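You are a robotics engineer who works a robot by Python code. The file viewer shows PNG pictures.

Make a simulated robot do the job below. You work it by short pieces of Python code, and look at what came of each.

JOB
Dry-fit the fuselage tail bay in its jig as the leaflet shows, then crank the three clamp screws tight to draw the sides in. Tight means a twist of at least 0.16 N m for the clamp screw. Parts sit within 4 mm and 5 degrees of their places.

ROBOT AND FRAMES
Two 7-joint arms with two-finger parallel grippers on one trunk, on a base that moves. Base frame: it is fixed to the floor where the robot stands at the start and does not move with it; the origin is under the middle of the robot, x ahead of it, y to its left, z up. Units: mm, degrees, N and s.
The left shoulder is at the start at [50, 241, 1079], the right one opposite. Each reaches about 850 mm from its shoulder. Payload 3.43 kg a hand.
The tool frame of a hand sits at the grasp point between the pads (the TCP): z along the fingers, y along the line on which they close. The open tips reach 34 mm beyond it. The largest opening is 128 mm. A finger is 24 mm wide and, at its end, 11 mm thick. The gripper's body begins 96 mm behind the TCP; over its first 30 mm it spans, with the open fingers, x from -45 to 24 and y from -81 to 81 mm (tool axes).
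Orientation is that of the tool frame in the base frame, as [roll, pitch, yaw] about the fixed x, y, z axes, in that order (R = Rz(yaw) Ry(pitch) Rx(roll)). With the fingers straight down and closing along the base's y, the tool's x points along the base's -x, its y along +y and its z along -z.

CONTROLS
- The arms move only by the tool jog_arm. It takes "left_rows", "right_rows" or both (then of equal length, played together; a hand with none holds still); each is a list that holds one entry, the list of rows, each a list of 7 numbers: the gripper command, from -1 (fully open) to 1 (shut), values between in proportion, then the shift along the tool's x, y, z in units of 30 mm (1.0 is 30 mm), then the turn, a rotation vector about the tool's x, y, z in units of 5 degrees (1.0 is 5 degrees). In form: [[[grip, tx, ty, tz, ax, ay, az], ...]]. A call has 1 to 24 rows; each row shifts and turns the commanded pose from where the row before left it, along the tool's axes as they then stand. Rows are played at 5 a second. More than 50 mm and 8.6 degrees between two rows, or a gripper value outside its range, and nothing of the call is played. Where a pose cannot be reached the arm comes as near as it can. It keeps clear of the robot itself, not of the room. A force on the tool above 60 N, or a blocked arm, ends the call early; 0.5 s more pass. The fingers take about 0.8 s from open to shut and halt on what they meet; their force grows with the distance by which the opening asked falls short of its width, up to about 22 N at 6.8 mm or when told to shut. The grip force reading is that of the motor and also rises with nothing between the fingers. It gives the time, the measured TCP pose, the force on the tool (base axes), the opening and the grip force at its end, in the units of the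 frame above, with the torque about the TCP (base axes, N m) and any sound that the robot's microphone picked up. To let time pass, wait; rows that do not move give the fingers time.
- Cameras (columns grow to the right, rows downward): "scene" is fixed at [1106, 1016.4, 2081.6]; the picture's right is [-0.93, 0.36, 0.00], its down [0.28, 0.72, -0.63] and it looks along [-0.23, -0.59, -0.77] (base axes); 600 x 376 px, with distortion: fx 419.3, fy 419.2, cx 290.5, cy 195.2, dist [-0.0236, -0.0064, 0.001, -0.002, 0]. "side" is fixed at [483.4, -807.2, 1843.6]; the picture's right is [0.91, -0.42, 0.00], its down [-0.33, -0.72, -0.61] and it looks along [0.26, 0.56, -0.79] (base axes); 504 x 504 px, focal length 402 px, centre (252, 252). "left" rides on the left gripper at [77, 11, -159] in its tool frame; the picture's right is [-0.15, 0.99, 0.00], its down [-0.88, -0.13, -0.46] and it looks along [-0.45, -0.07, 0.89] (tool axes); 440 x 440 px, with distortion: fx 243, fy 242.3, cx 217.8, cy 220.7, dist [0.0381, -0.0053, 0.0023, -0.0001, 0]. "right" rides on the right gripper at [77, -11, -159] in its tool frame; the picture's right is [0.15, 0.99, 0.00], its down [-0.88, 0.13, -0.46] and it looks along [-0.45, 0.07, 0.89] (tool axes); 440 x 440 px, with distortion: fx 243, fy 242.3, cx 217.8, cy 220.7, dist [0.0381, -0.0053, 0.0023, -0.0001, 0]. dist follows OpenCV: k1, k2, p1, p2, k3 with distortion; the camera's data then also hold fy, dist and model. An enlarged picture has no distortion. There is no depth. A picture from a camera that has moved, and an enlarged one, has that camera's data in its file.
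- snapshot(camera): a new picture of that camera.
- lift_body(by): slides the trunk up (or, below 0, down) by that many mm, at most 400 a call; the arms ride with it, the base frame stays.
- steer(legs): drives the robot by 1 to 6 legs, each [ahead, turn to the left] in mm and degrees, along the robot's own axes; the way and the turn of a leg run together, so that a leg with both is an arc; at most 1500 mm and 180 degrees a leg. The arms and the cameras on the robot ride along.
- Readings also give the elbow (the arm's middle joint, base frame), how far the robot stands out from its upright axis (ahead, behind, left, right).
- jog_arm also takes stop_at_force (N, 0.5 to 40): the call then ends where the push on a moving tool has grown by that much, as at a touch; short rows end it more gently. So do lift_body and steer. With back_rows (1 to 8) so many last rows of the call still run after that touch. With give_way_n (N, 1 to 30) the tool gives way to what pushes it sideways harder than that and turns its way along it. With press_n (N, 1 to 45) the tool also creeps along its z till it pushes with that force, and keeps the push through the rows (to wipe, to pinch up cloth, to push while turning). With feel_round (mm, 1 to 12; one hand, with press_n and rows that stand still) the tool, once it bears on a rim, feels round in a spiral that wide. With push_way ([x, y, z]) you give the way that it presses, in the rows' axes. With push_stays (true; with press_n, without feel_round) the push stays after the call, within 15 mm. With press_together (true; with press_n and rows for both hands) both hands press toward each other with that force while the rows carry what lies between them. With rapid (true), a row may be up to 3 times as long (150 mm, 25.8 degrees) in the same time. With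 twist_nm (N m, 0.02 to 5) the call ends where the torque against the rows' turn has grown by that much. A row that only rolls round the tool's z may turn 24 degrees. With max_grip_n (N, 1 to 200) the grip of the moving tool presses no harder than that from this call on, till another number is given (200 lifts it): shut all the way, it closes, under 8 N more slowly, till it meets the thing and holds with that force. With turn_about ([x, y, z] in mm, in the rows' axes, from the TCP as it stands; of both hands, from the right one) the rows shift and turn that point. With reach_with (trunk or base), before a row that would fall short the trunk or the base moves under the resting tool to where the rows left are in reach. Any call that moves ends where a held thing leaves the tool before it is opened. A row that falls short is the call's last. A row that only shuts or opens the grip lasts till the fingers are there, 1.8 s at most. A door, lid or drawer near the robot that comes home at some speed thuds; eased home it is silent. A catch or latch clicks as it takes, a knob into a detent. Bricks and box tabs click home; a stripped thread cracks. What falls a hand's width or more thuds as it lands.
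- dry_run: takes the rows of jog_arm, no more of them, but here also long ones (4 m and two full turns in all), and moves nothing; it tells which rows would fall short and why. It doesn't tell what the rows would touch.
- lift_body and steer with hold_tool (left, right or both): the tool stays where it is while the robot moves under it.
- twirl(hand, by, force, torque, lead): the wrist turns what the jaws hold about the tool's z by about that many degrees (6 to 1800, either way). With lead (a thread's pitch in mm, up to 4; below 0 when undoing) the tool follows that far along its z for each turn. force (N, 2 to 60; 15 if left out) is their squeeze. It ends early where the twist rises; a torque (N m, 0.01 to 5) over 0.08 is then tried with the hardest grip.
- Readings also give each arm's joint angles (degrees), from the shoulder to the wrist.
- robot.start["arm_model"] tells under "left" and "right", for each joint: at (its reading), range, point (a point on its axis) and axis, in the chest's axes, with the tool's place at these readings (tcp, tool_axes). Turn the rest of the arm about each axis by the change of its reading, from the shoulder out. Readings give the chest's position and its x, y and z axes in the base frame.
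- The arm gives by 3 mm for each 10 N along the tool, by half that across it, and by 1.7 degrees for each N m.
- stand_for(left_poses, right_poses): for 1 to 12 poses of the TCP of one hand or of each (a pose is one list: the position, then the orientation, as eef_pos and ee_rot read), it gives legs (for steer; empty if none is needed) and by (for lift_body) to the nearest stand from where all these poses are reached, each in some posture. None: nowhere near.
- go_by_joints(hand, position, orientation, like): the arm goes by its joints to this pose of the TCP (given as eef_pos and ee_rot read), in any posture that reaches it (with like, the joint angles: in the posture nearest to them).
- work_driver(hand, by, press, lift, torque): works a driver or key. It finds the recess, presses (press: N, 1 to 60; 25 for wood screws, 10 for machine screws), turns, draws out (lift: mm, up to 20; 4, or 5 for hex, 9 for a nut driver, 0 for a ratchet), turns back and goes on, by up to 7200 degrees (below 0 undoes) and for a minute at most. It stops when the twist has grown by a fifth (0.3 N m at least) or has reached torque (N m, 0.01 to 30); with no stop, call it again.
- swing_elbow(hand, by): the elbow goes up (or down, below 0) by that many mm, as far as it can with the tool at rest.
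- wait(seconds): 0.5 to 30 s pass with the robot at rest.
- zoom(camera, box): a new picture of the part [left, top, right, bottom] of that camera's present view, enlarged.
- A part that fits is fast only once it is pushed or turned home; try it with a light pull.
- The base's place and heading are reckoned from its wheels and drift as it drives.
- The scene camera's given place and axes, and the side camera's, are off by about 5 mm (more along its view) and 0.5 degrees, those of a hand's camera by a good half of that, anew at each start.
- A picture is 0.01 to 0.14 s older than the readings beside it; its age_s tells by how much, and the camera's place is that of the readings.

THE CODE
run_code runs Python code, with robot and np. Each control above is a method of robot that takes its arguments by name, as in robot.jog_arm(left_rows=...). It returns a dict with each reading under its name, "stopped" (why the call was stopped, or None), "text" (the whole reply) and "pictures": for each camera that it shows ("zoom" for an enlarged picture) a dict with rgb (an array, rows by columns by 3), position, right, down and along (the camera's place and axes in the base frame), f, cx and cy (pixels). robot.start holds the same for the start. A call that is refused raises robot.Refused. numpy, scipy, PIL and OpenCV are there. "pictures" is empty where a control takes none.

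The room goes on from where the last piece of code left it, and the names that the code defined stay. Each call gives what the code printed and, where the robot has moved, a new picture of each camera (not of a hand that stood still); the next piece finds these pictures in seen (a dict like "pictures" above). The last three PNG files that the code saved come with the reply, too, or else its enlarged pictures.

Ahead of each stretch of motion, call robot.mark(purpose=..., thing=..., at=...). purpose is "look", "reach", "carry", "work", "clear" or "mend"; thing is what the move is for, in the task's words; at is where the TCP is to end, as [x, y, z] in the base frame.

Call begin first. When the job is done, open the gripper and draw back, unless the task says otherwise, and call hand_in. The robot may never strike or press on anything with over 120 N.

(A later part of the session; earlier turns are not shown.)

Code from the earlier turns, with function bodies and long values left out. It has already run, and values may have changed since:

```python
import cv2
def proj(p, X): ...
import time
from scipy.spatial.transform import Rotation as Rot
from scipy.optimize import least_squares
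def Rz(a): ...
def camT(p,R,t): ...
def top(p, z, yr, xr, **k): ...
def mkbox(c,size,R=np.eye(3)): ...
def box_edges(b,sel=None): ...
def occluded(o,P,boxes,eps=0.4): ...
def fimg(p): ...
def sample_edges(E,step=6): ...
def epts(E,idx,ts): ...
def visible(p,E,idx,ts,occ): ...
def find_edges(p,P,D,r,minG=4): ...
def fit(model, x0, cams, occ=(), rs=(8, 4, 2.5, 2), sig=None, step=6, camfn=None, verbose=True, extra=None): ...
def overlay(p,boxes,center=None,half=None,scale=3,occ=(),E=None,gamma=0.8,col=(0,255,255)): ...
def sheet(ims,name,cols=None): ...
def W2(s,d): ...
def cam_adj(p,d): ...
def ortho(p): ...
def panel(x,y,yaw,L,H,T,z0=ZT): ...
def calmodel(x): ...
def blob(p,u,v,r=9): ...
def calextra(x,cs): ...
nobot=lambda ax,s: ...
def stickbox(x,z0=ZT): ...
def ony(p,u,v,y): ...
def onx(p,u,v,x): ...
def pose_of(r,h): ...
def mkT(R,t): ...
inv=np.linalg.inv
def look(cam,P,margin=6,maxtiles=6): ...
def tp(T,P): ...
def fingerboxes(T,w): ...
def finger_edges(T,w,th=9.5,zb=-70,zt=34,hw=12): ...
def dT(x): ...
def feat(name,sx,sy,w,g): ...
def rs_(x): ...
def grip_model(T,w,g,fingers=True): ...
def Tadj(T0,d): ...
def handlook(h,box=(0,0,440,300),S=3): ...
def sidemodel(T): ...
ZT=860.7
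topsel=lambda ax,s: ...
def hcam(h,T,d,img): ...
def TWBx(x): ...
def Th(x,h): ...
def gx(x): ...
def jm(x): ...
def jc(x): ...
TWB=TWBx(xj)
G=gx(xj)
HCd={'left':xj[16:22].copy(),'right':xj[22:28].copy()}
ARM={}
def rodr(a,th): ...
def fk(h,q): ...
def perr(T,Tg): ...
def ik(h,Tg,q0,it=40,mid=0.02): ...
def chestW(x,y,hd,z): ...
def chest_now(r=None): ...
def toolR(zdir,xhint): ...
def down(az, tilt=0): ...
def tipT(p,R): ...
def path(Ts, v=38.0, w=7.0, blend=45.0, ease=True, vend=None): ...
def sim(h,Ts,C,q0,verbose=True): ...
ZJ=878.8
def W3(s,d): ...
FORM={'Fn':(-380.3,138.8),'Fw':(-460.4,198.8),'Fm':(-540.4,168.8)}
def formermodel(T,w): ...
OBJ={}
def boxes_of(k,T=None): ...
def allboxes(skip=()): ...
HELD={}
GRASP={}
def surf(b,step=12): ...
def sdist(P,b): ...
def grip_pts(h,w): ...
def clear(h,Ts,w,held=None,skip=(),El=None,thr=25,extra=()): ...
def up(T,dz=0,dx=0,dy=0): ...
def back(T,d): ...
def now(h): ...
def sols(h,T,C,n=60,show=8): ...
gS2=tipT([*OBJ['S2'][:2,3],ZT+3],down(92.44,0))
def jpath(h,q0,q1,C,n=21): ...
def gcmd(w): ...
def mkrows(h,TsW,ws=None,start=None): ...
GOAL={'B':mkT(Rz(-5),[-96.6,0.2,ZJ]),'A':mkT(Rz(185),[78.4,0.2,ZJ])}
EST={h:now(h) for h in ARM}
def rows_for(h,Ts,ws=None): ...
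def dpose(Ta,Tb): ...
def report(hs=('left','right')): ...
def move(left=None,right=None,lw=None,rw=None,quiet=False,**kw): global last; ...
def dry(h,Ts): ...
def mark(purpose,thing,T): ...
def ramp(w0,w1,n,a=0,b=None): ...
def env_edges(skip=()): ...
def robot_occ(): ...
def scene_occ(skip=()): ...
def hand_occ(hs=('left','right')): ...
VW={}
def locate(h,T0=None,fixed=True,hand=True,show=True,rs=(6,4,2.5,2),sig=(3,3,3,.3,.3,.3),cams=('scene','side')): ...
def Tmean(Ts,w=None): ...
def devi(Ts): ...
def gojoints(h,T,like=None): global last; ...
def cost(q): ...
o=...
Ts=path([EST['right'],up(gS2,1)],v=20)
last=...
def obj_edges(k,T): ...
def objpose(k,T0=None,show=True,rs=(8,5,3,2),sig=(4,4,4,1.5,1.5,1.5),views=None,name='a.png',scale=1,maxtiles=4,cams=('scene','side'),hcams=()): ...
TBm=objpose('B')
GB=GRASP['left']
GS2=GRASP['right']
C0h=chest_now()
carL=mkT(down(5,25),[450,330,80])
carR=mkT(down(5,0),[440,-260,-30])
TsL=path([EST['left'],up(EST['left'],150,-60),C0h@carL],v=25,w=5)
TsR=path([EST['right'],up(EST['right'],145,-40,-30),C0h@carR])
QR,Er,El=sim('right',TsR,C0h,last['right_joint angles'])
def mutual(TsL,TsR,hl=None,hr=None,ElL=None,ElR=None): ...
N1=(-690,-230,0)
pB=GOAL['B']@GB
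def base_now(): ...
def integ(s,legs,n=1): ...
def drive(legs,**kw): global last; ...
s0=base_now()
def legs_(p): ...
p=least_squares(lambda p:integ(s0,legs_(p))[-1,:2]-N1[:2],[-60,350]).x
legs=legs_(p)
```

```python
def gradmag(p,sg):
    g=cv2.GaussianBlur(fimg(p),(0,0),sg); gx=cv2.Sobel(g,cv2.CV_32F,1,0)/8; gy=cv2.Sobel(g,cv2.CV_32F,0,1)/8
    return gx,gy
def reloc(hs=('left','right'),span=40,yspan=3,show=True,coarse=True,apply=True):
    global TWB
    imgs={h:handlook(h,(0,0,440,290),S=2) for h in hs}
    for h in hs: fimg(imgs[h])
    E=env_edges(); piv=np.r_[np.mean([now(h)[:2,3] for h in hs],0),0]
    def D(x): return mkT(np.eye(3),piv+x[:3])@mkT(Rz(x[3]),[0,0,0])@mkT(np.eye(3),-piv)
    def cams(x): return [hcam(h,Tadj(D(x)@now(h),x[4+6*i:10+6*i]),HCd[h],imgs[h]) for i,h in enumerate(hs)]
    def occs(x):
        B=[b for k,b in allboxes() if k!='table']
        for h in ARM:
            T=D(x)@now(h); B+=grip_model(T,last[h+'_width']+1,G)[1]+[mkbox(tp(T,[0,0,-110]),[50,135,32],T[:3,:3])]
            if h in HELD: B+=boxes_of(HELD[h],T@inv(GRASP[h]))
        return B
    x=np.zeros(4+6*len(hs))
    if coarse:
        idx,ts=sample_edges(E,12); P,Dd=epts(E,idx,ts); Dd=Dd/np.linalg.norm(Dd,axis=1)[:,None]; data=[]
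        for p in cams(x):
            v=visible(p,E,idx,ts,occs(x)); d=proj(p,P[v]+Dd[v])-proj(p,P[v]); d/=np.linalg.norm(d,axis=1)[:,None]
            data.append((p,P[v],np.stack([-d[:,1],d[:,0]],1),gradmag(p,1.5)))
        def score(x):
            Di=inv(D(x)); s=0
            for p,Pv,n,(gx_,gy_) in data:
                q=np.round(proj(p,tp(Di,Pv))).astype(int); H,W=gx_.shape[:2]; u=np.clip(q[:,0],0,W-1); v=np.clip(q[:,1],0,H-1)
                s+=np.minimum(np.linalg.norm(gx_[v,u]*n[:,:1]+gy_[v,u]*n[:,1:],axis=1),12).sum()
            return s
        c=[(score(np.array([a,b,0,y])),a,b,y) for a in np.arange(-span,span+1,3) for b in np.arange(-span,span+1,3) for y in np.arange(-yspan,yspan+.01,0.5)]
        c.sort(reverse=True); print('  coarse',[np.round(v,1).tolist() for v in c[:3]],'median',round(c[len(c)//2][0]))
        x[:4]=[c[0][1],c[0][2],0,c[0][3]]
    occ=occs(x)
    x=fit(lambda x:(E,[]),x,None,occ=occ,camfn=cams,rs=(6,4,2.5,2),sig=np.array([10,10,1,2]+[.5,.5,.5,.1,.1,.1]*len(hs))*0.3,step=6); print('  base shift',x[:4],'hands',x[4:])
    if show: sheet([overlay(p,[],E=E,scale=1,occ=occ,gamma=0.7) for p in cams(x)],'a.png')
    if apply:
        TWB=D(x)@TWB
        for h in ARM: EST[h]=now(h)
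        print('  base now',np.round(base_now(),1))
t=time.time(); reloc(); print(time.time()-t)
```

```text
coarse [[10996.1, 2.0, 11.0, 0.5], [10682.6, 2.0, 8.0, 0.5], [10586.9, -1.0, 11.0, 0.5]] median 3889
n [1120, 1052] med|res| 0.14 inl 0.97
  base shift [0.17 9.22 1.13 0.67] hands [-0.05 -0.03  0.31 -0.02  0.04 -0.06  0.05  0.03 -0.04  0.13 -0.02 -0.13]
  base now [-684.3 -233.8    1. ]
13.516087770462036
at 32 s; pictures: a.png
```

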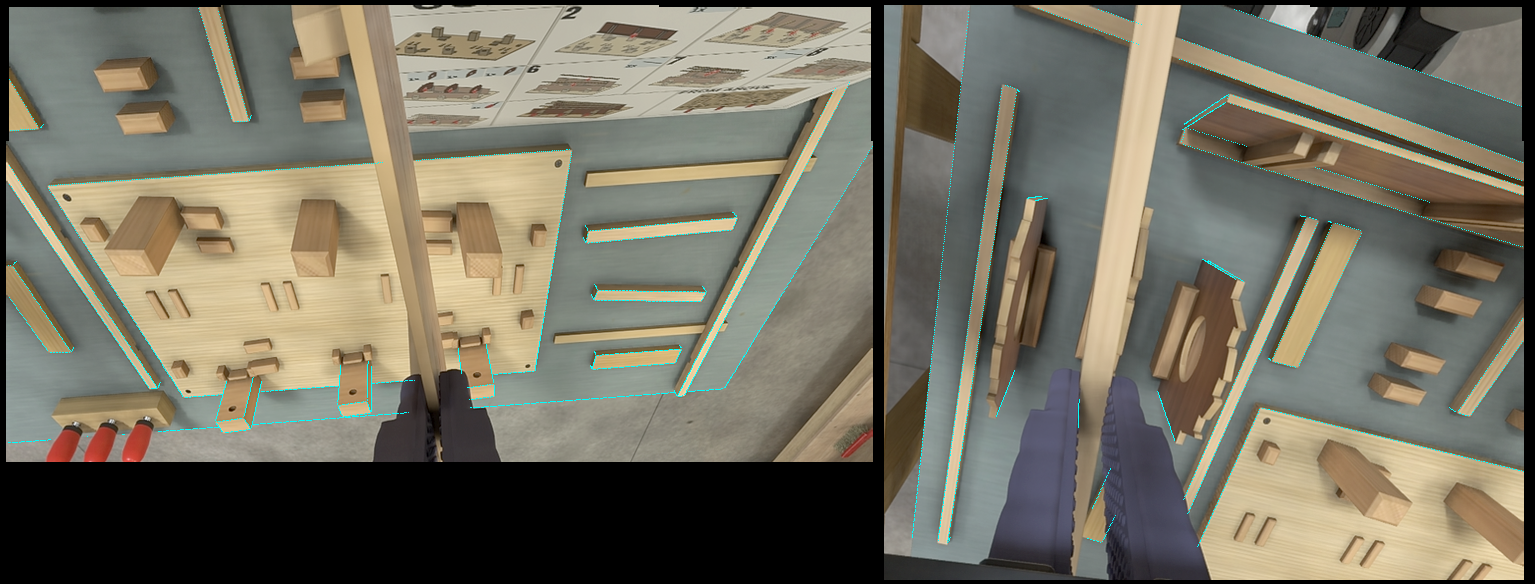

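```python
C=chest_now(); GB=GRASP['left']; pB=GOAL['B']@GB
hov=up(pB,26,4)
TsL=path([EST['left'],mkT(down(40,25),[-160,10,1275]),up(pB,145,6),hov],v=28,w=5,vend=3.5); Q,Er,El=sim('left',TsL,C,last['left_joint angles']); clear('left',TsL,4,held=('B',inv(GB)),El=El,thr=40)
mutual(TsL,[EST['right']],'B','S2')
if dry('left',TsL+[pB]):
    move(left=TsL); Tm=objpose('B'); print('goal-meas',dpose(Tm,GOAL['B']))
```

```text
left rows 23 maxerr 0.0 margin [21. 28. 27. 46. 85. 12. 38.] end q [ 109.    7. -120.   57.  -79.   94.  -53.] elbow z min 1319
   near: held-rpost0 4.4@22, held-rpost1 4.4@22, held-rpost2 4.4@22, held-ro-128 7.9@22, held-ro128 7.9@22, held-stop-1-1 8.2@22, held-stop1-1 8.2@22, held-ri-128 14.0@22, held-ri128 14.0@22, held-jig 26.1@22, held-leaf0 28.4@1, held-g2181 33.6@22
   hands apart (216, 16)
dry: every row is in reach
t 37.6 stopped: None | chest [-683.1 -231.  1229.3] []
  left [ -97.5  -43.8 1060.1] read-est [-1.1  1.4  3.  -0.1  0.1  0.1] w 3.7 gf 21.9 F [-0.  -0.6 -3. ] M [-0.13  0.03  0.02] q [112, 5, -127, 57, -73, 91, -53] elb [-346.   27. 1335.]
n [681, 346] med|res| 0.14 inl 0.97
   B meas-pred [ 0.64 -2.39 -1.2  -0.01 -0.05 -0.25] pos [-93.29  -1.04 906.56] rpy [-0.1  -0.   -5.12]
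goal-meas [ -3.31   1.24 -27.76   0.1   -0.01   0.12]
at 38 s; pictures: scene, left, side, a.png
```

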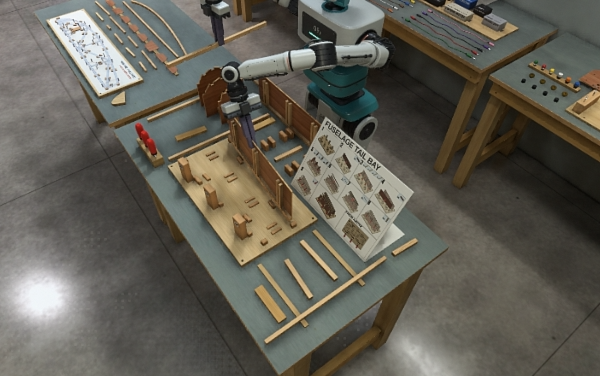

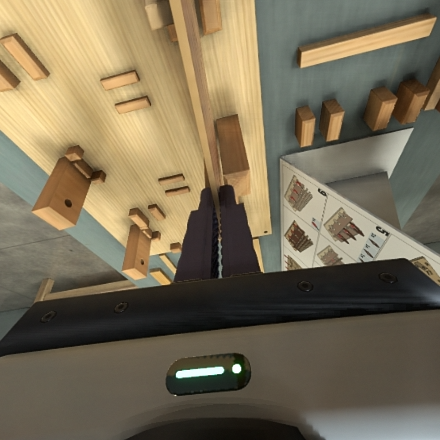

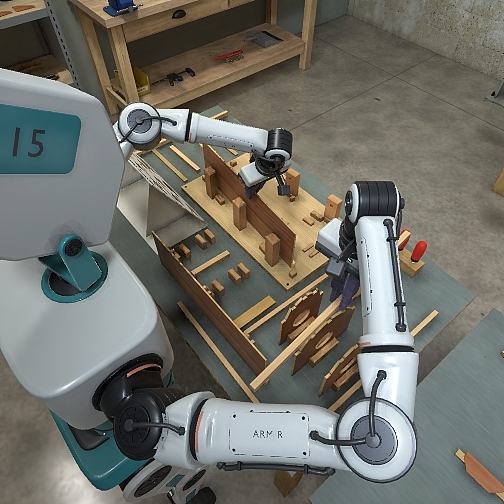

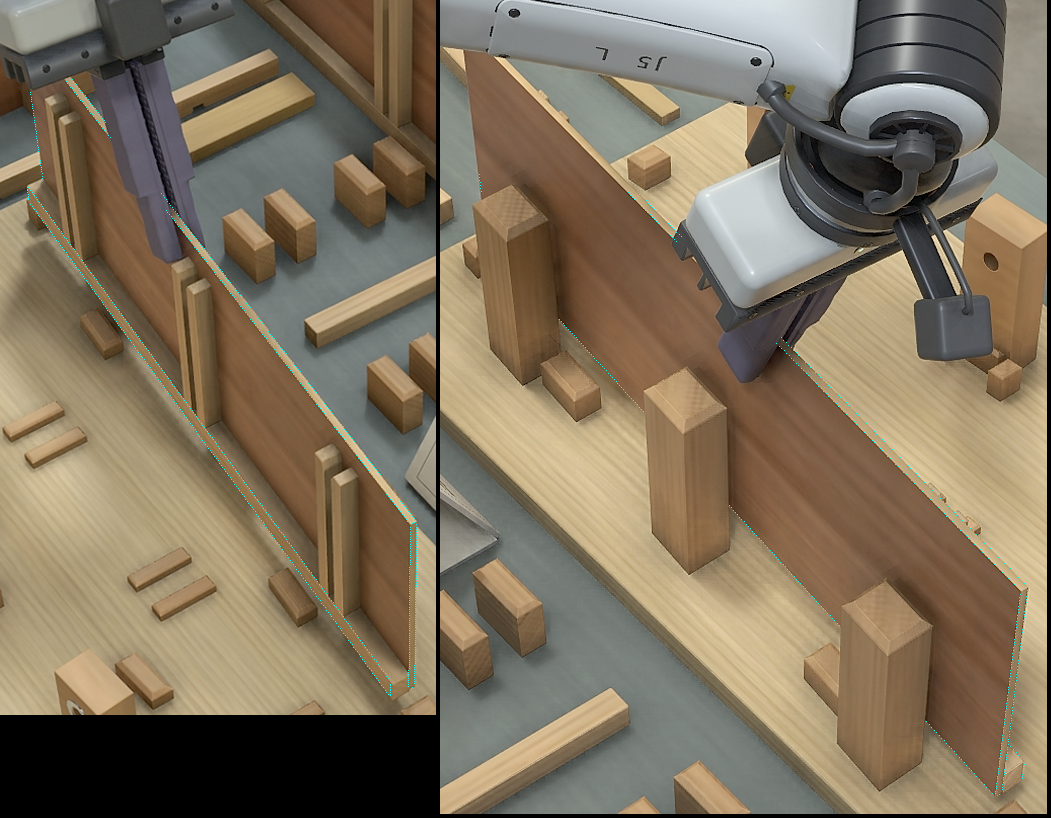

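```python
def seat(h,Tm,goal,over=1.5,first=5.,force=8,v=7):
    # Tm: measured pose of the held part; takes it to its goal, sideways first
    GRASP[h]=inv(Tm)@EST[h]; g=goal@GRASP[h]; dz=Tm[2,3]-goal[2,3]
    Ts=path([EST[h],up(g,max(dz-first,0)),up(g,-over)],v=v,blend=3,vend=2)
    return move(**{h:Ts},stop_at_force=force)
seat('left',Tm,GOAL['B'])
Tm=objpose('B',GOAL['B']); print('goal-meas',dpose(Tm,GOAL['B']))
```

```text
t 40.0 stopped: stopped in row 6 (left hand): the force on the tool changed by as much as was asked; the commanded pose now lies on the row's line, as far along as the tool got | chest [-684.7 -230.5 1231.6] []
  left [ -99.1  -44.5 1032.3] read-est [-1.1  1.3  3.  -0.1  0.1  0.1] w 3.7 gf 22.2 F [-0.1  0.4 -2.1] M [-0.11  0.01 -0.02] q [108, 6, -125, 58, -76, 90, -51] elb [-341.   30. 1319.]
n [626, 308] med|res| 0.17 inl 0.92
   B meas-pred [0.83 0.4  0.27 0.01 0.14 0.03] pos [-95.77   0.6  879.07] rpy [-0.01  0.14 -4.97]
goal-meas [-0.83 -0.4  -0.27 -0.01 -0.14 -0.03]
at 40 s; pictures: scene, left, side, a.png
```

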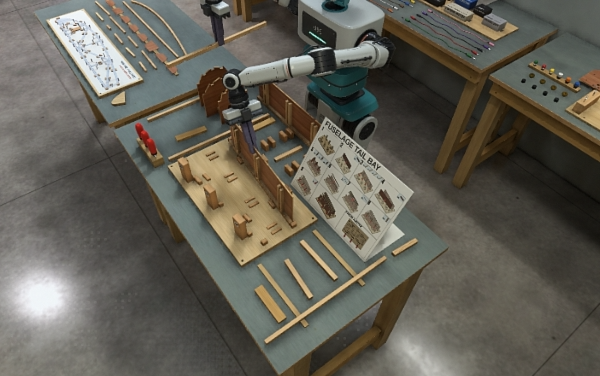

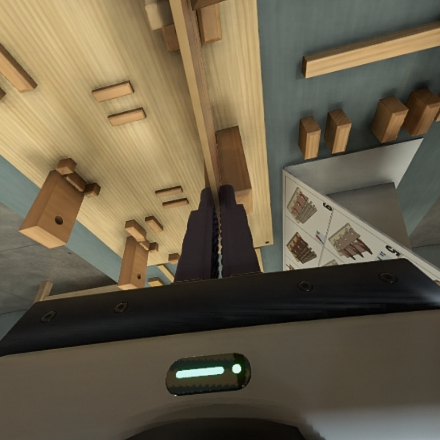

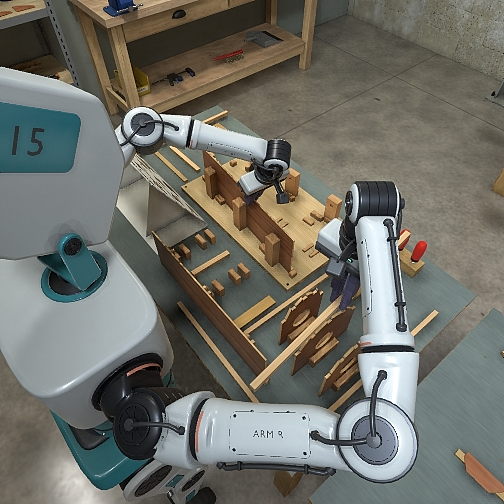

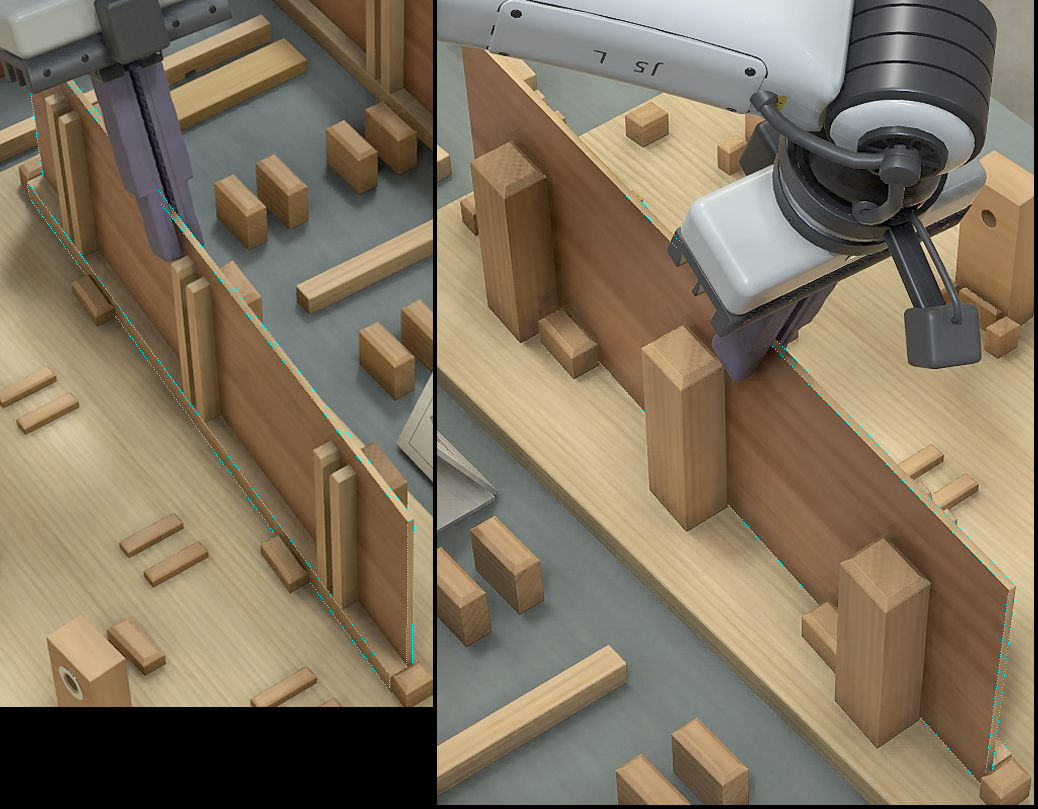

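```python
EST['left']=Tm@GRASP['left']
T1=up(EST['left'],-0.3,-1.8,-0.3)
move(left=[T1,T1],quiet=True)
mark('clear','rear side panel',up(T1,60))
move(left=[T1],lw=24)
del HELD['left']; OBJ['B']=mkT(Rz(-5),[-97.1,0.3,ZJ])
C=chest_now()
gA=tipT(tp(OBJ['A'],[0,31,150-30]),down(90,0))
TsL=path([T1,up(T1,75),up(gA,95),up(gA,45)]); QL,Er,ElL=sim('left',TsL,C,last['left_joint angles']); clear('left',TsL,24,El=ElL,thr=30)
stS2=mkT(Rz(0),[-100,-340,ZT+8]); p2=stS2@GRASP['right']
EST['right']=now('right')
TsR=path([EST['right'],up(p2,215),up(p2,20)]); QR,Er,ElR=sim('right',TsR,C,last['right_joint angles']); clear('right',TsR,12,held=('S2',inv(GRASP['right'])),El=ElR,thr=30)
mutual(TsL,TsR,None,'S2'); dry('left',TsL+[gA]); dry('right',TsR+[p2])
```

```text
t 41.3 stopped: None | chest [-684.8 -230.5 1231.7] []
  left [-103.   -45.  1033.1] read-est [-2.7 -0.9  3.9  0.1 -0.3 -0.1] w 23.8 gf 0.1 F [-0.6  0.4 -0.3] M [ 0.02 -0.04  0.  ] q [109, 7, -125, 60, -76, 89, -50] elb [-339.   36. 1322.]
left rows 13 maxerr 0.0 margin [ 44.  29.  23.  19.  88.  19. 118.] end q [ 122.   24. -107.  125.  -67.   72.    2.] elbow z min 1323
   near: fing-B 8.4@0, fing-A 18.1@12, fing-rpost1 27.0@0
right rows 13 maxerr 0.0 margin [ 51.  38.  44.  51.  53.   9. 126.] end q [  88.   15. -103.   59.   96.  -78.   44.] elbow z min 1218
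   near: fing-S4 13.6@12, held-frackFn1 14.8@11, held-S4 17.3@12, held-srack 17.4@11, held-table 20.5@12, fing-table 25.4@12, held-W0 25.9@9, held-A 26.9@12, fing-K2 28.5@12
   hands apart (79, 4)
dry: every row is in reach
dry: every row is in reach
at 41 s; pictures: scene, left, side
```

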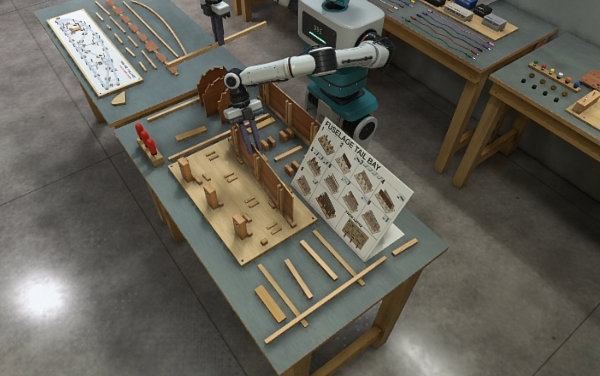

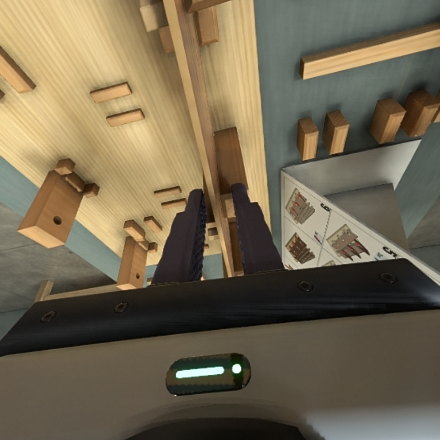

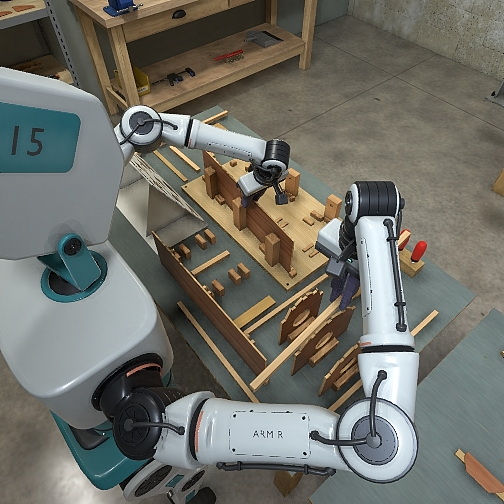

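```python
EST['left']=now('left')
TsL=path([EST['left'],up(EST['left'],75),up(gA,100),up(gA,48)])
mark('reach','front side panel',gA)
move(left=TsL,right=TsR,lw=ramp(24,34,len(TsL),4,9))
o=locate('left',show=False); Ts2=objpose('S2'); print('goal-meas',dpose(Ts2,stS2))
```

```text
t 44.4 stopped: None | chest [-684.  -229.6 1231.2] []
  left [-381.4 -165.9 1062. ] read-est [-0.4 -0.7 -0.7 -0.3 -0.   0.1] w 33.9 gf 0.1 F [-0.   0.7  0.2] M [-0.    0.02 -0.01] q [127, 23, -111, 125, -64, 68, 0] elb [-399.  119. 1404.]
  right [-102.2 -339.7  921.6] read-est [-1.   1.   2.  -0.1  0.1 -0.2] w 10.9 gf 22.2 F [-0.3 -0.  -0.4] M [ 0.02 -0.01  0.  ] q [89, 15, -104, 59, 96, -77, 44] elb [-326. -530. 1222.]
n [399, 403] med|res| 0.34 inl 0.83
  fixed cams: true-read [ 0.56  0.34 -1.24  0.31 -0.11 -0.12]
n [562] med|res| 0.12 inl 0.98
  hand cam:   true-read [ 0.38  0.26 -0.13 -0.06  0.07 -0.12]
n [455, 72] med|res| 0.13 inl 0.99
   S2 meas-pred [-0.15 -2.31 -2.24 -1.17 -0.15  0.12] pos [-101.24 -341.36  888.47] rpy [-1.27 -0.05 -0.07]
goal-meas [  1.24   1.36 -19.77   1.27   0.05   0.07]
at 44 s; pictures: scene, right, left, side, a.png
```

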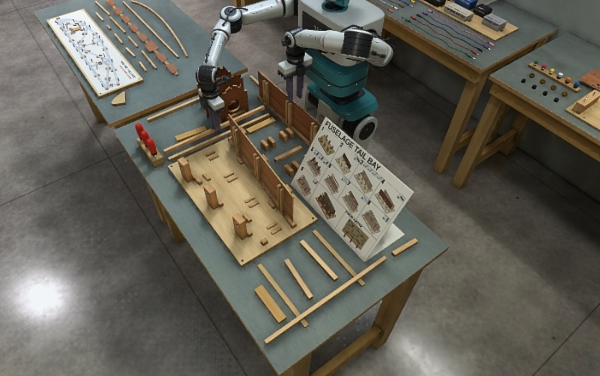

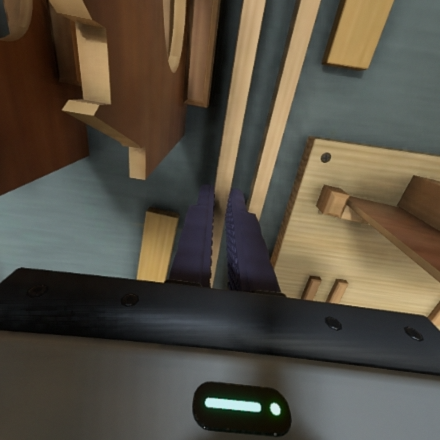

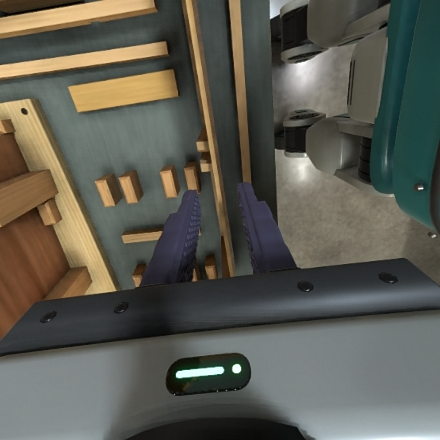

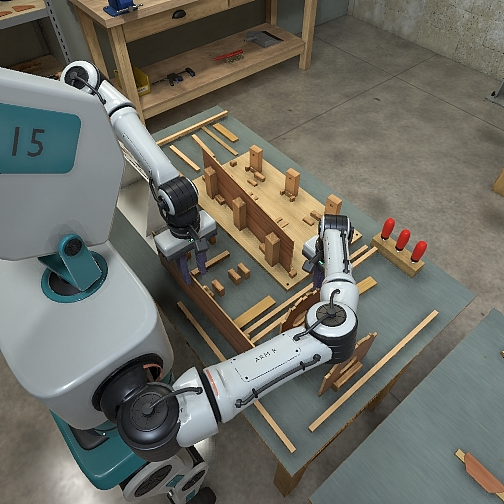

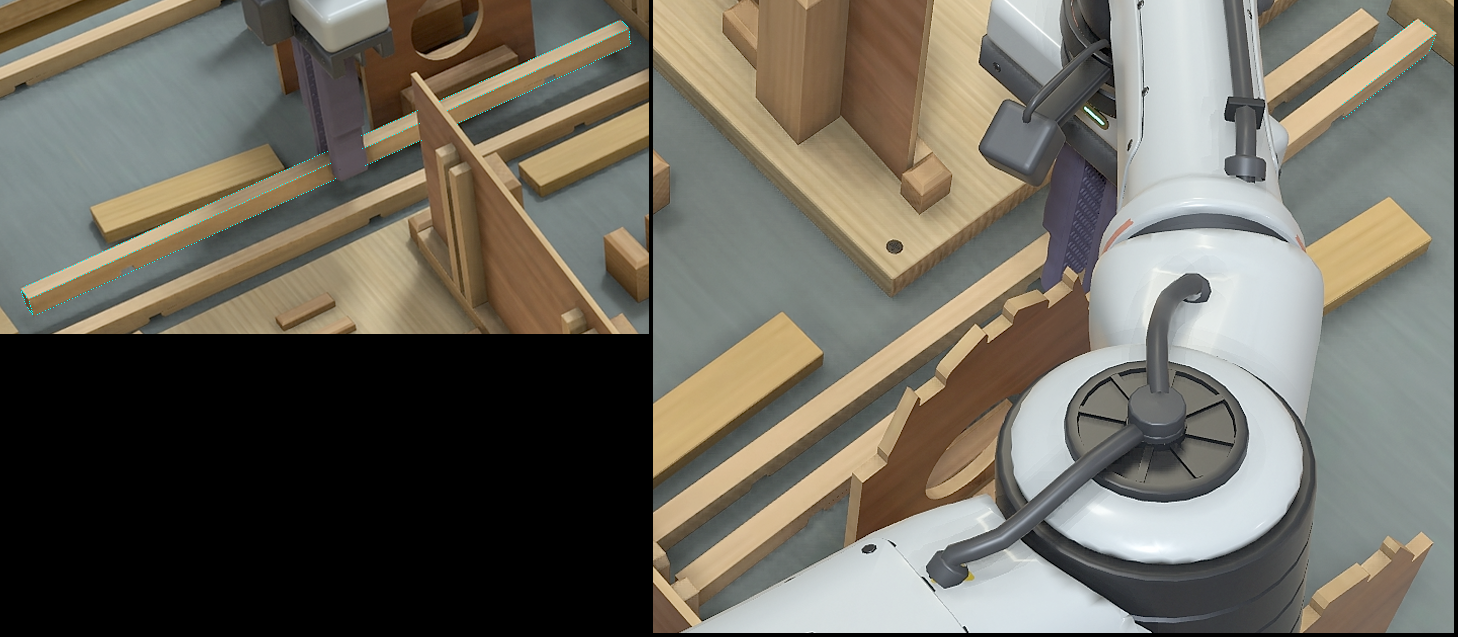

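```python
mark('carry','stringer (laid within reach of the far side)',p2)
Ts=path([EST['right'],up(EST['right'],-21.5)],v=8,vend=2)
move(right=Ts,stop_at_force=5)
EST['left']=Tmean([o['f'],o['h'],now('left')],[1,2,1])
mark('reach','front side panel',gA)
Ts=path([EST['left'],gA],v=20)
move(left=Ts,right=[EST['right']],lw=ramp(34,22,len(Ts)),rw=21)
del HELD['right']; OBJ['S2']=mkT(Rz(-0.07),[-101.2,-341.2,ZT+8])
move(left=[gA],lw=0)
```

```text
t 45.7 stopped: None | chest [-684.2 -229.6 1231.4] []
  right [-101.  -341.5  900.7] read-est [ 0.2 -0.7  2.6 -0.1  0.1 -0.2] w 10.9 gf 22.2 F [ 1.7 -0.8  1.8] M [ 0.03  0.14 -0.02] q [87, 14, -104, 57, 95, -76, 44] elb [-325. -526. 1209.]
t 47.3 stopped: None | chest [-683.9 -229.5 1231.3] []
  left [-381.5 -164.  1014.4] read-est [-0.5  1.2 -0.3  0.2 -0.2 -0.1] w 27.6 gf 0.1 F [0.3 0.7 1.2] M [ 0.03 -0.02  0.04] q [122, 20, -116, 126, -72, 63, 4] elb [-383.  109. 1382.]
  right [-101.7 -340.   898.8] read-est [-0.6  0.8  0.7 -0.1  0.1 -0.2] w 21.1 gf 0.1 F [ 0.4  0.5 -0.1] M [0. 0. 0.] q [86, 15, -104, 58, 95, -76, 44] elb [-323. -524. 1208.]
t 47.9 stopped: None | chest [-684.  -229.6 1231.3] []
  left [-380.4 -164.8 1016.7] read-est [ 0.6  0.4  2.   0.2 -0.2 -0.1] w 3.8 gf 22.0 F [ 0.7  0.6 -0.8] M [0.06 0.06 0.03] q [122, 20, -116, 126, -72, 63, 4] elb [-383.  106. 1380.]
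at 48 s; pictures: scene, right, left, side
```

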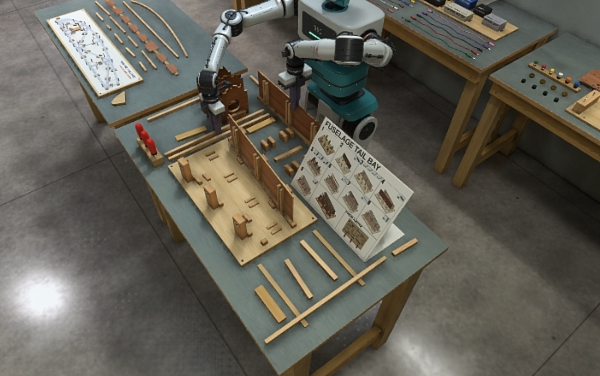

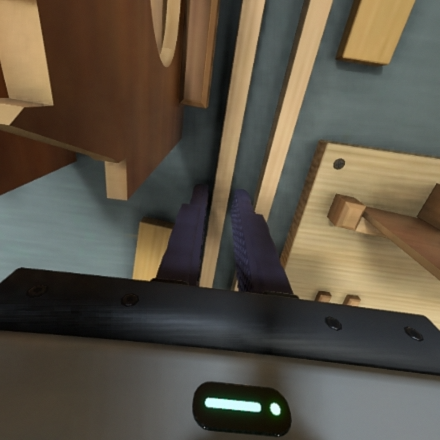

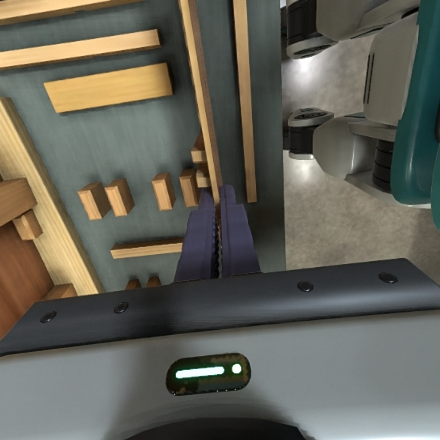

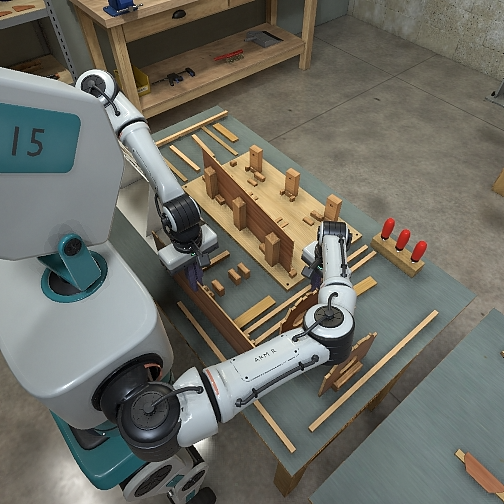

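```python
HELD['left']='A'; GRASP['left']=inv(OBJ['A'])@EST['left']; GA=GRASP['left']
C=chest_now()
gS1=tipT([*OBJ['S1'][:2,3],ZT+4],down(88.62,0))
for car in (mkT(down(10),[440,350,82]),mkT(down(25),[470,330,82])):
    TsL=path([gA,up(gA,50,0,0),up(gA,300,-10,80),C@car],v=28,w=5); QL,Er,ElL=sim('left',TsL,C,last['left_joint angles']); clear('left',TsL,4,held=('A',inv(GA)),El=ElL,thr=30)
    dry('left',TsL)
e=EST['right']
R1=path([e,up(e,200)],v=25); R2=path([R1[-1],up(gS1,200),up(gS1,40)])
TsR=R1+[R1[-1]]*4+R2; QR,Er,ElR=sim('right',TsR,C,last['right_joint angles']); clear('right',TsR,21,El=ElR,thr=30)
mutual(TsL,TsR,'A',None,ElL,ElR); dry('right',TsR)
```

```text
left rows 29 maxerr 0.0 margin [24. 44. 31. 18. 94.  0. 27.] end q [ 144.   45. -116.   73.  -59.  115. -145.] elbow z min 1384
   near: held-table 12.3@0, held-rack3-145 16.0@0, held-rack325 16.0@0, held-K1 23.4@0, held-S4 25.1@0, held-S2 25.4@0, held-S1 29.7@0
dry: every row is in reach
left rows 26 maxerr 0.0 margin [27. 44. 33. 18. 94.  0. 42.] end q [ 139.   40. -112.   66.  -61.  115. -130.] elbow z min 1384
   near: held-table 12.3@0, held-rack3-145 16.0@0, held-rack325 16.0@0, held-K1 23.4@0, held-S4 25.1@0, held-S2 25.4@0, held-S1 29.7@0
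dry: every row is in reach
right rows 33 maxerr 0.0 margin [ 62.  38.  43.   2.  52.  19. 127.] end q [  90.   38. -104.  140.   79.  -81.   15.] elbow z min 1212
   near: fing-S2 4.2@0, fing-S4 5.8@0, fing-table 14.1@0, fing-K2 22.2@0, body-Fn 27.6@0, fing-S1 28.1@32
   hands apart (82, 9)
dry: every row is in reach
at 48 s; pictures: scene, side
```

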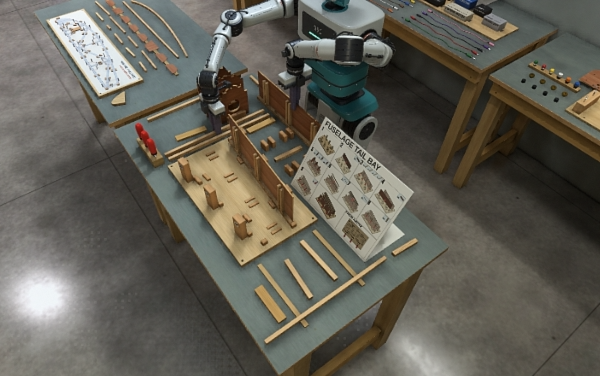

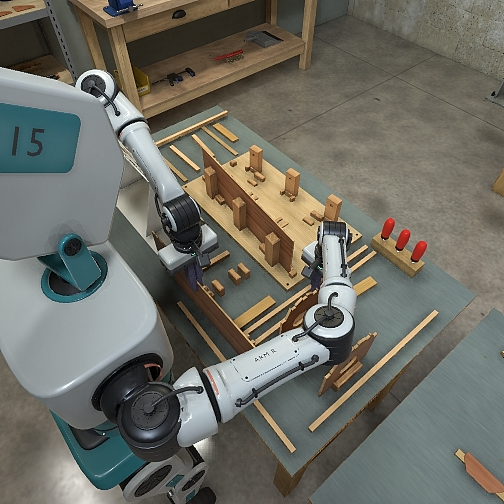

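```python
def selfclear(h,Ts,k,C=None):
    C=chest_now() if C is None else C
    Bs=[mkbox(tp(C,[15,0,-110]),[290,400,440],C[:3,:3]),mkbox(tp(C,[50,0,270]),[260,200,340],C[:3,:3])]
    Hp=np.vstack([surf(b,15) for b in boxes_of(k,inv(GRASP[h]))])
    d=min(sdist(tp(T,Hp),b).min() for T in Ts for b in Bs); print('   held-to-body %.0f'%d); return d
if selfclear('left',TsL,'A')>25:
    mark('carry','front side panel',TsL[-1])
    n=len(TsL)
    move(left=TsL,right=TsR,rw=ramp(21,32,len(TsR),8,14))
    o=locate('right',show=False); Tm=objpose('A')
```

```text
held-to-body 47
t 55.8 stopped: None | chest [-684.4 -229.8 1229.7] []
  left [-219.2  106.1 1314.6] read-est [-1.1 -0.1  1.3  0.   0.1  0.1] w 3.8 gf 22.3 F [-0.2 -0.3 -3.2] M [ 0.05 -0.08  0.  ] q [142, 39, -117, 65, -58, 114, -132] elb [-473.  194. 1420.]
  right [-424.6 -353.   937.9] read-est [-0.1 -0.7 -0.8 -0.2  0.   0.1] w 32.1 gf 0.1 F [-0.5 -0.5  0.2] M [ 0.02 -0.05 -0.02] q [90, 38, -104, 140, 79, -81, 15] elb [-372. -644. 1223.]
n [396, 29] med|res| 0.10 inl 0.96
  fixed cams: true-read [-0.34 -0.61 -1.27 -0.1   0.06 -0.25]
n [368] med|res| 0.22 inl 0.96
  hand cam:   true-read [ 0.16 -0.04 -0.33  0.02  0.01 -0.02]
n [537, 614] med|res| 0.17 inl 0.96
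   A meas-pred [ 0.89  0.32 -0.31 -0.01  0.09  0.1 ] pos [-246.63   93.04 1160.38] rpy [ -0.19   0.13 -64.12]
at 56 s; pictures: scene, right, left, side, a.png
```

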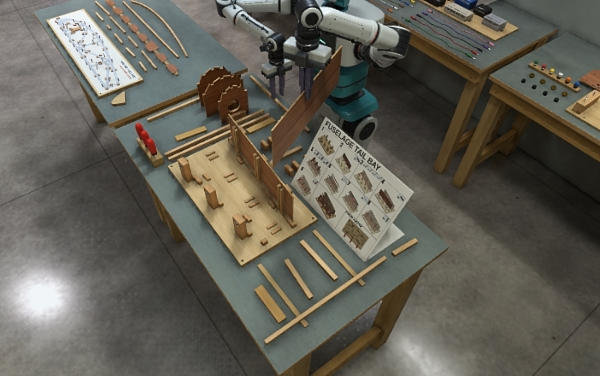

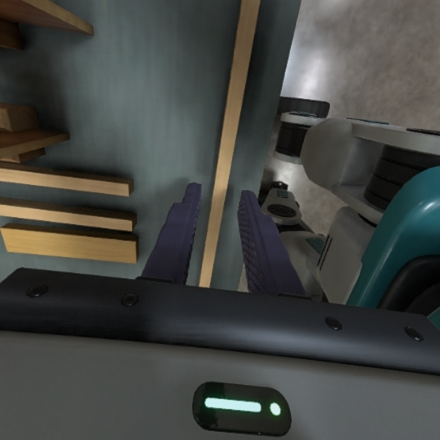

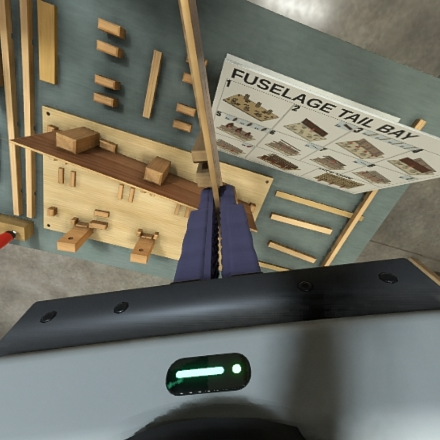

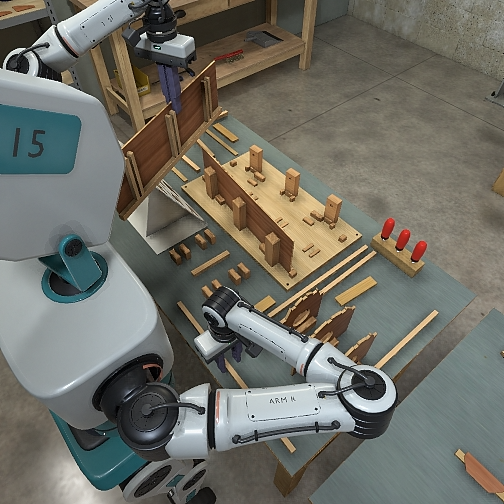

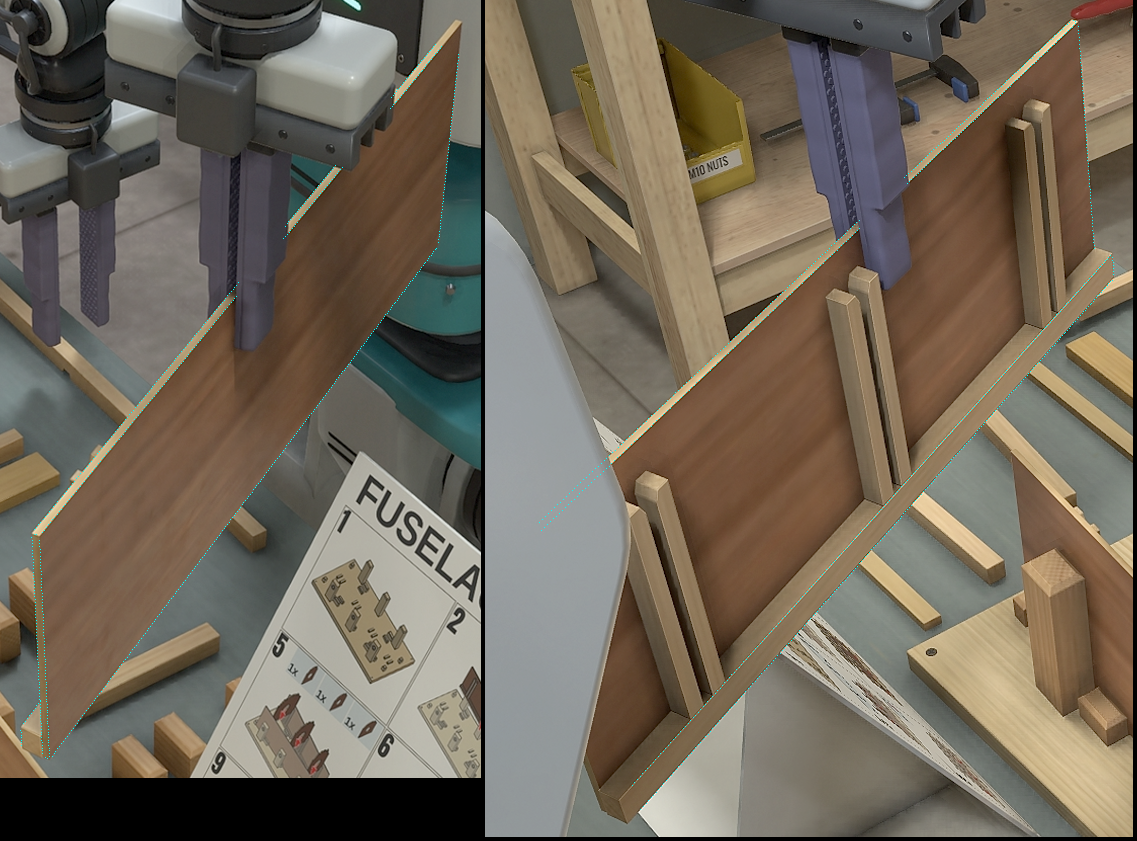

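```python
EST['left']=Tm@GRASP['left']
EST['right']=Tmean([o['f'],o['h'],EST['right']],[1,2,1])
C=chest_now(); GRASP['right']=inv(OBJ['S1'])@gS1
stS1=mkT(Rz(0),[-72,-500.4,ZT+8]); p1=stS1@GRASP['right']
TsC=path([gS1,up(gS1,60),up(gS1,195,25),mkT(down(55),[-240,-430,gS1[2,3]+200]),up(p1,200),up(p1,18)],v=36,w=7)
Q,Er,El=sim('right',TsC,C,last['right_joint angles']); clear('right',TsC,12,held=('S1',inv(GRASP['right'])),El=El,thr=30); d=selfclear('right',TsC,'S1'); mutual([EST['left']],TsC,'A','S1',None,El)
mark('reach','second stringer at the near edge',gS1)
Ts=path([EST['right'],gS1],v=20); move(right=Ts,quiet=True); move(right=[gS1],rw=0)
if 8<last['right_width']<14 and d>25 and dry('right',TsC):
    HELD['right']='S1'
    mark('carry','stringer (laid within reach of the far side)',p1)
    move(right=TsC); Ts1=objpose('S1',EST['right']@inv(GRASP['right'])); print('goal-meas',dpose(Ts1,stS1))
```

```text
right rows 25 maxerr 0.0 margin [ 62.  52.  40.   3.  54.  19. 148.] end q [  87.   29. -100.   52.   95.  -79.   24.] elbow z min 1210
   near: held-frackFw-1 14.5@23, held-frackFm1 14.5@23, held-table 16.2@0, fing-table 19.9@0, held-srack 21.6@24, held-Fn 29.5@10, held-Fw 29.7@13
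   held-to-body 90
   hands apart (153, 5)
t 57.8 stopped: None | chest [-684.4 -229.8 1229.7] []
  right [-424.1 -350.7  900.1] read-est [ 0.4  1.7  1.4 -0.2  0.  -0. ] w 11.5 gf 22.0 F [ 0.3  0.  -0.4] M [-0.02 -0.    0.01] q [85, 37, -108, 138, 71, -79, 16] elb [-368. -637. 1200.]
dry: every row is in reach
t 63.6 stopped: None | chest [-684.4 -230.3 1234.6] []
  right [ -71.8 -500.7  916. ] read-est [ 0.2 -0.3 -0.4  0.1 -0.  -0. ] w 11.2 gf 22.3 F [-0.4  0.1 -0.7] M [-0.02  0.03 -0.01] q [86, 29, -99, 52, 94, -79, 24] elb [-350. -601. 1210.]
n [248, 43] med|res| 0.23 inl 0.94
   S1 meas-pred [-1.46 -1.91 -1.41 -2.05 -0.51  0.01] pos [ -73.46 -502.31  885.29] rpy [-2.05 -0.51  0.02]
goal-meas [  1.46   1.91 -16.59   2.05   0.51  -0.01]
at 64 s; pictures: scene, right, side, a.png
```

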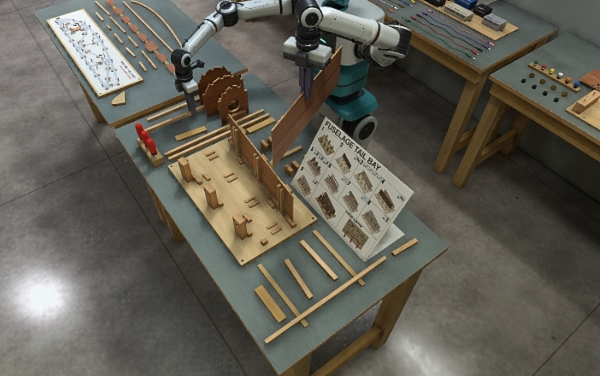

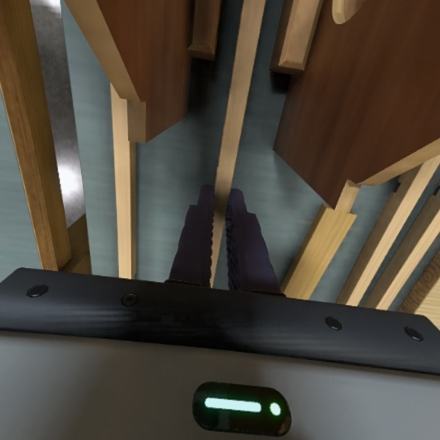

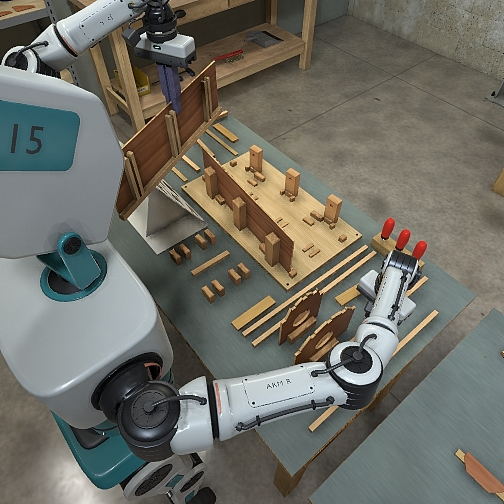

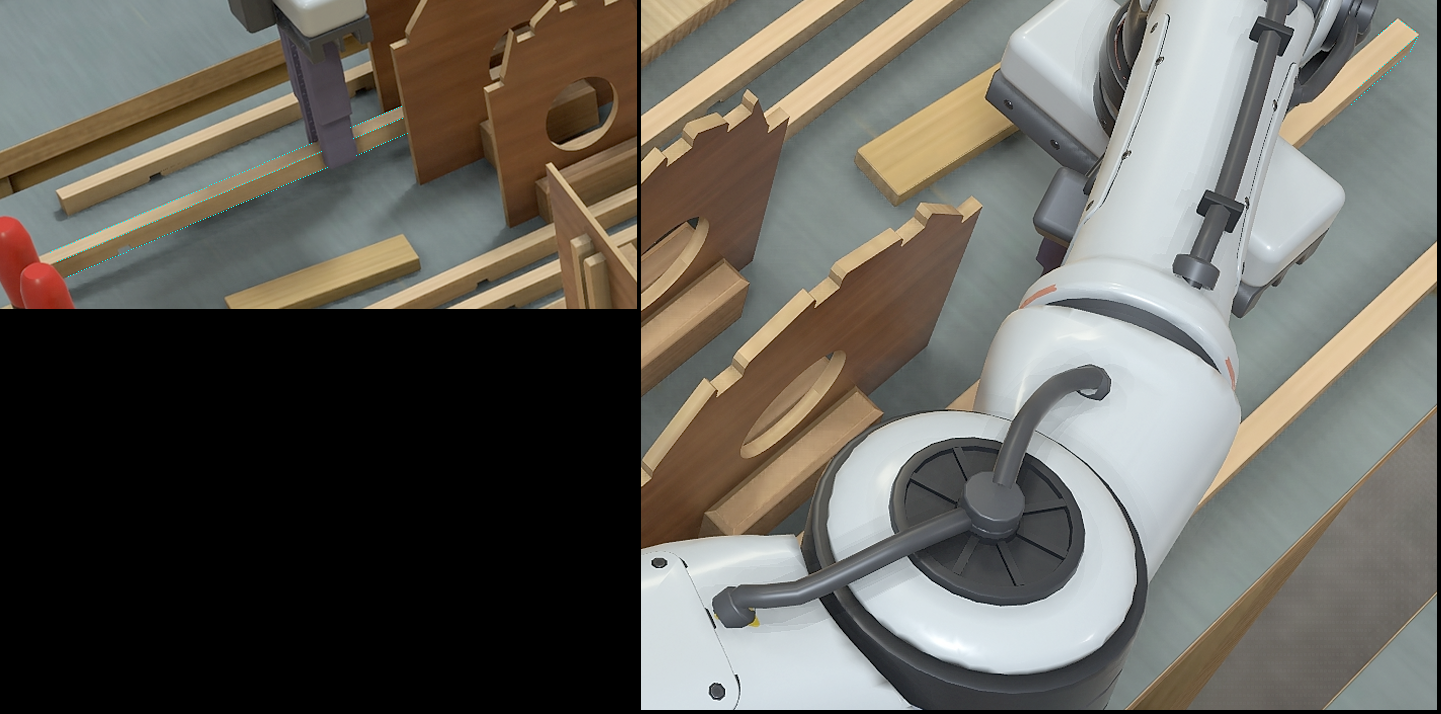

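```python
Ts=path([EST['right'],up(EST['right'],-18.5)],v=8,vend=2)
move(right=Ts,stop_at_force=5)
mark('clear','stringer',up(EST['right'],200))
move(right=[EST['right']],rw=28,quiet=True)
del HELD['right']; OBJ['S1']=mkT(Rz(0),[-73,-501.5,ZT+8])
C=chest_now(); trR=mkT(down(-4,10),[400,-290,-40])
TsR=path([EST['right'],up(EST['right'],215),C@trR]); Q,Er,El=sim('right',TsR,C,last['right_joint angles']); clear('right',TsR,28,El=El,thr=30)
if dry('right',TsR): move(right=TsR,rw=ramp(28,36,len(TsR),5,8))
# plan of the stand at the table's end
E_=(-690,980,0); CE=chestW(*E_,1230)
gC2=tipT(tp(OBJ['C2'],[-30,0,-8+7]),down(-4.15,10))
Ts=path([CE@trR,up(back(gC2,120),30,-20),up(gC2,40),gC2]); Q,Er,El=sim('right',Ts,CE,Q[-1]); clear('right',Ts,36,El=El,thr=60)
for k in ('S1','S2','B'): OBJ[k]=objpose(k,show=False)
```

```text
t 64.9 stopped: None | chest [-684.7 -230.2 1234.7] []
  right [ -71.8 -498.9  899.9] read-est [ 0.2  1.5  2.  -0.   0.3  0.1] w 11.2 gf 22.0 F [0.  0.  2.1] M [-0.02  0.13  0.02] q [84, 28, -99, 50, 94, -78, 23] elb [-348. -594. 1201.]
right rows 14 maxerr 0.0 margin [ 50.  52.  49.  30.  58.  10. 115.] end q [ 120.   63.  -88.  114.  106. -105.   57.] elbow z min 1207
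   near: fing-S1 7.5@0, fing-table 18.9@0
dry: every row is in reach
t 69.0 stopped: None | chest [-682.8 -230.5 1232.2] []
  right [-282.  -514.8 1195.6] read-est [-1.   0.3  1.  -0.1  0.  -0.2] w 35.8 gf 0.0 F [0.6 0.8 0. ] M [0.02 0.01 0.01] q [121, 63, -88, 114, 107, -105, 58] elb [-489. -736. 1318.]
right rows 12 maxerr 0.0 margin [ 50.  39.  33.  11.  58.  10. 116.] end q [  94.   99. -114.  125.   72.  -66.   33.] elbow z min 1205
   near: fing-table 5.4@11, fing-C2 10.3@10, fing-leaf1 15.1@11, body-leaf0 26.4@9, fore-leaf0 35.2@11
n [272, 129] med|res| 0.22 inl 0.93
   S1 meas-pred [-0.01  1.58 -0.   -0.13  0.1   0.04] pos [ -73.01 -499.92  868.7 ] rpy [-0.13  0.1   0.04]
n [471, 116] med|res| 0.15 inl 0.96
   S2 meas-pred [ 1.58 -0.42  0.43 -1.5  -0.07 -0.08] pos [ -99.62 -341.62  869.13] rpy [-1.5  -0.08 -0.15]
n [751, 510] med|res| 0.17 inl 0.93
   B meas-pred [ 0.78 -0.35  0.28 -0.   -0.05 -0.  ] pos [-96.32  -0.05 879.08] rpy [ 0.   -0.05 -5.  ]
at 69 s; pictures: scene, right, side, 297_zoom.png, 298_zoom.png, 299_zoom.png
```

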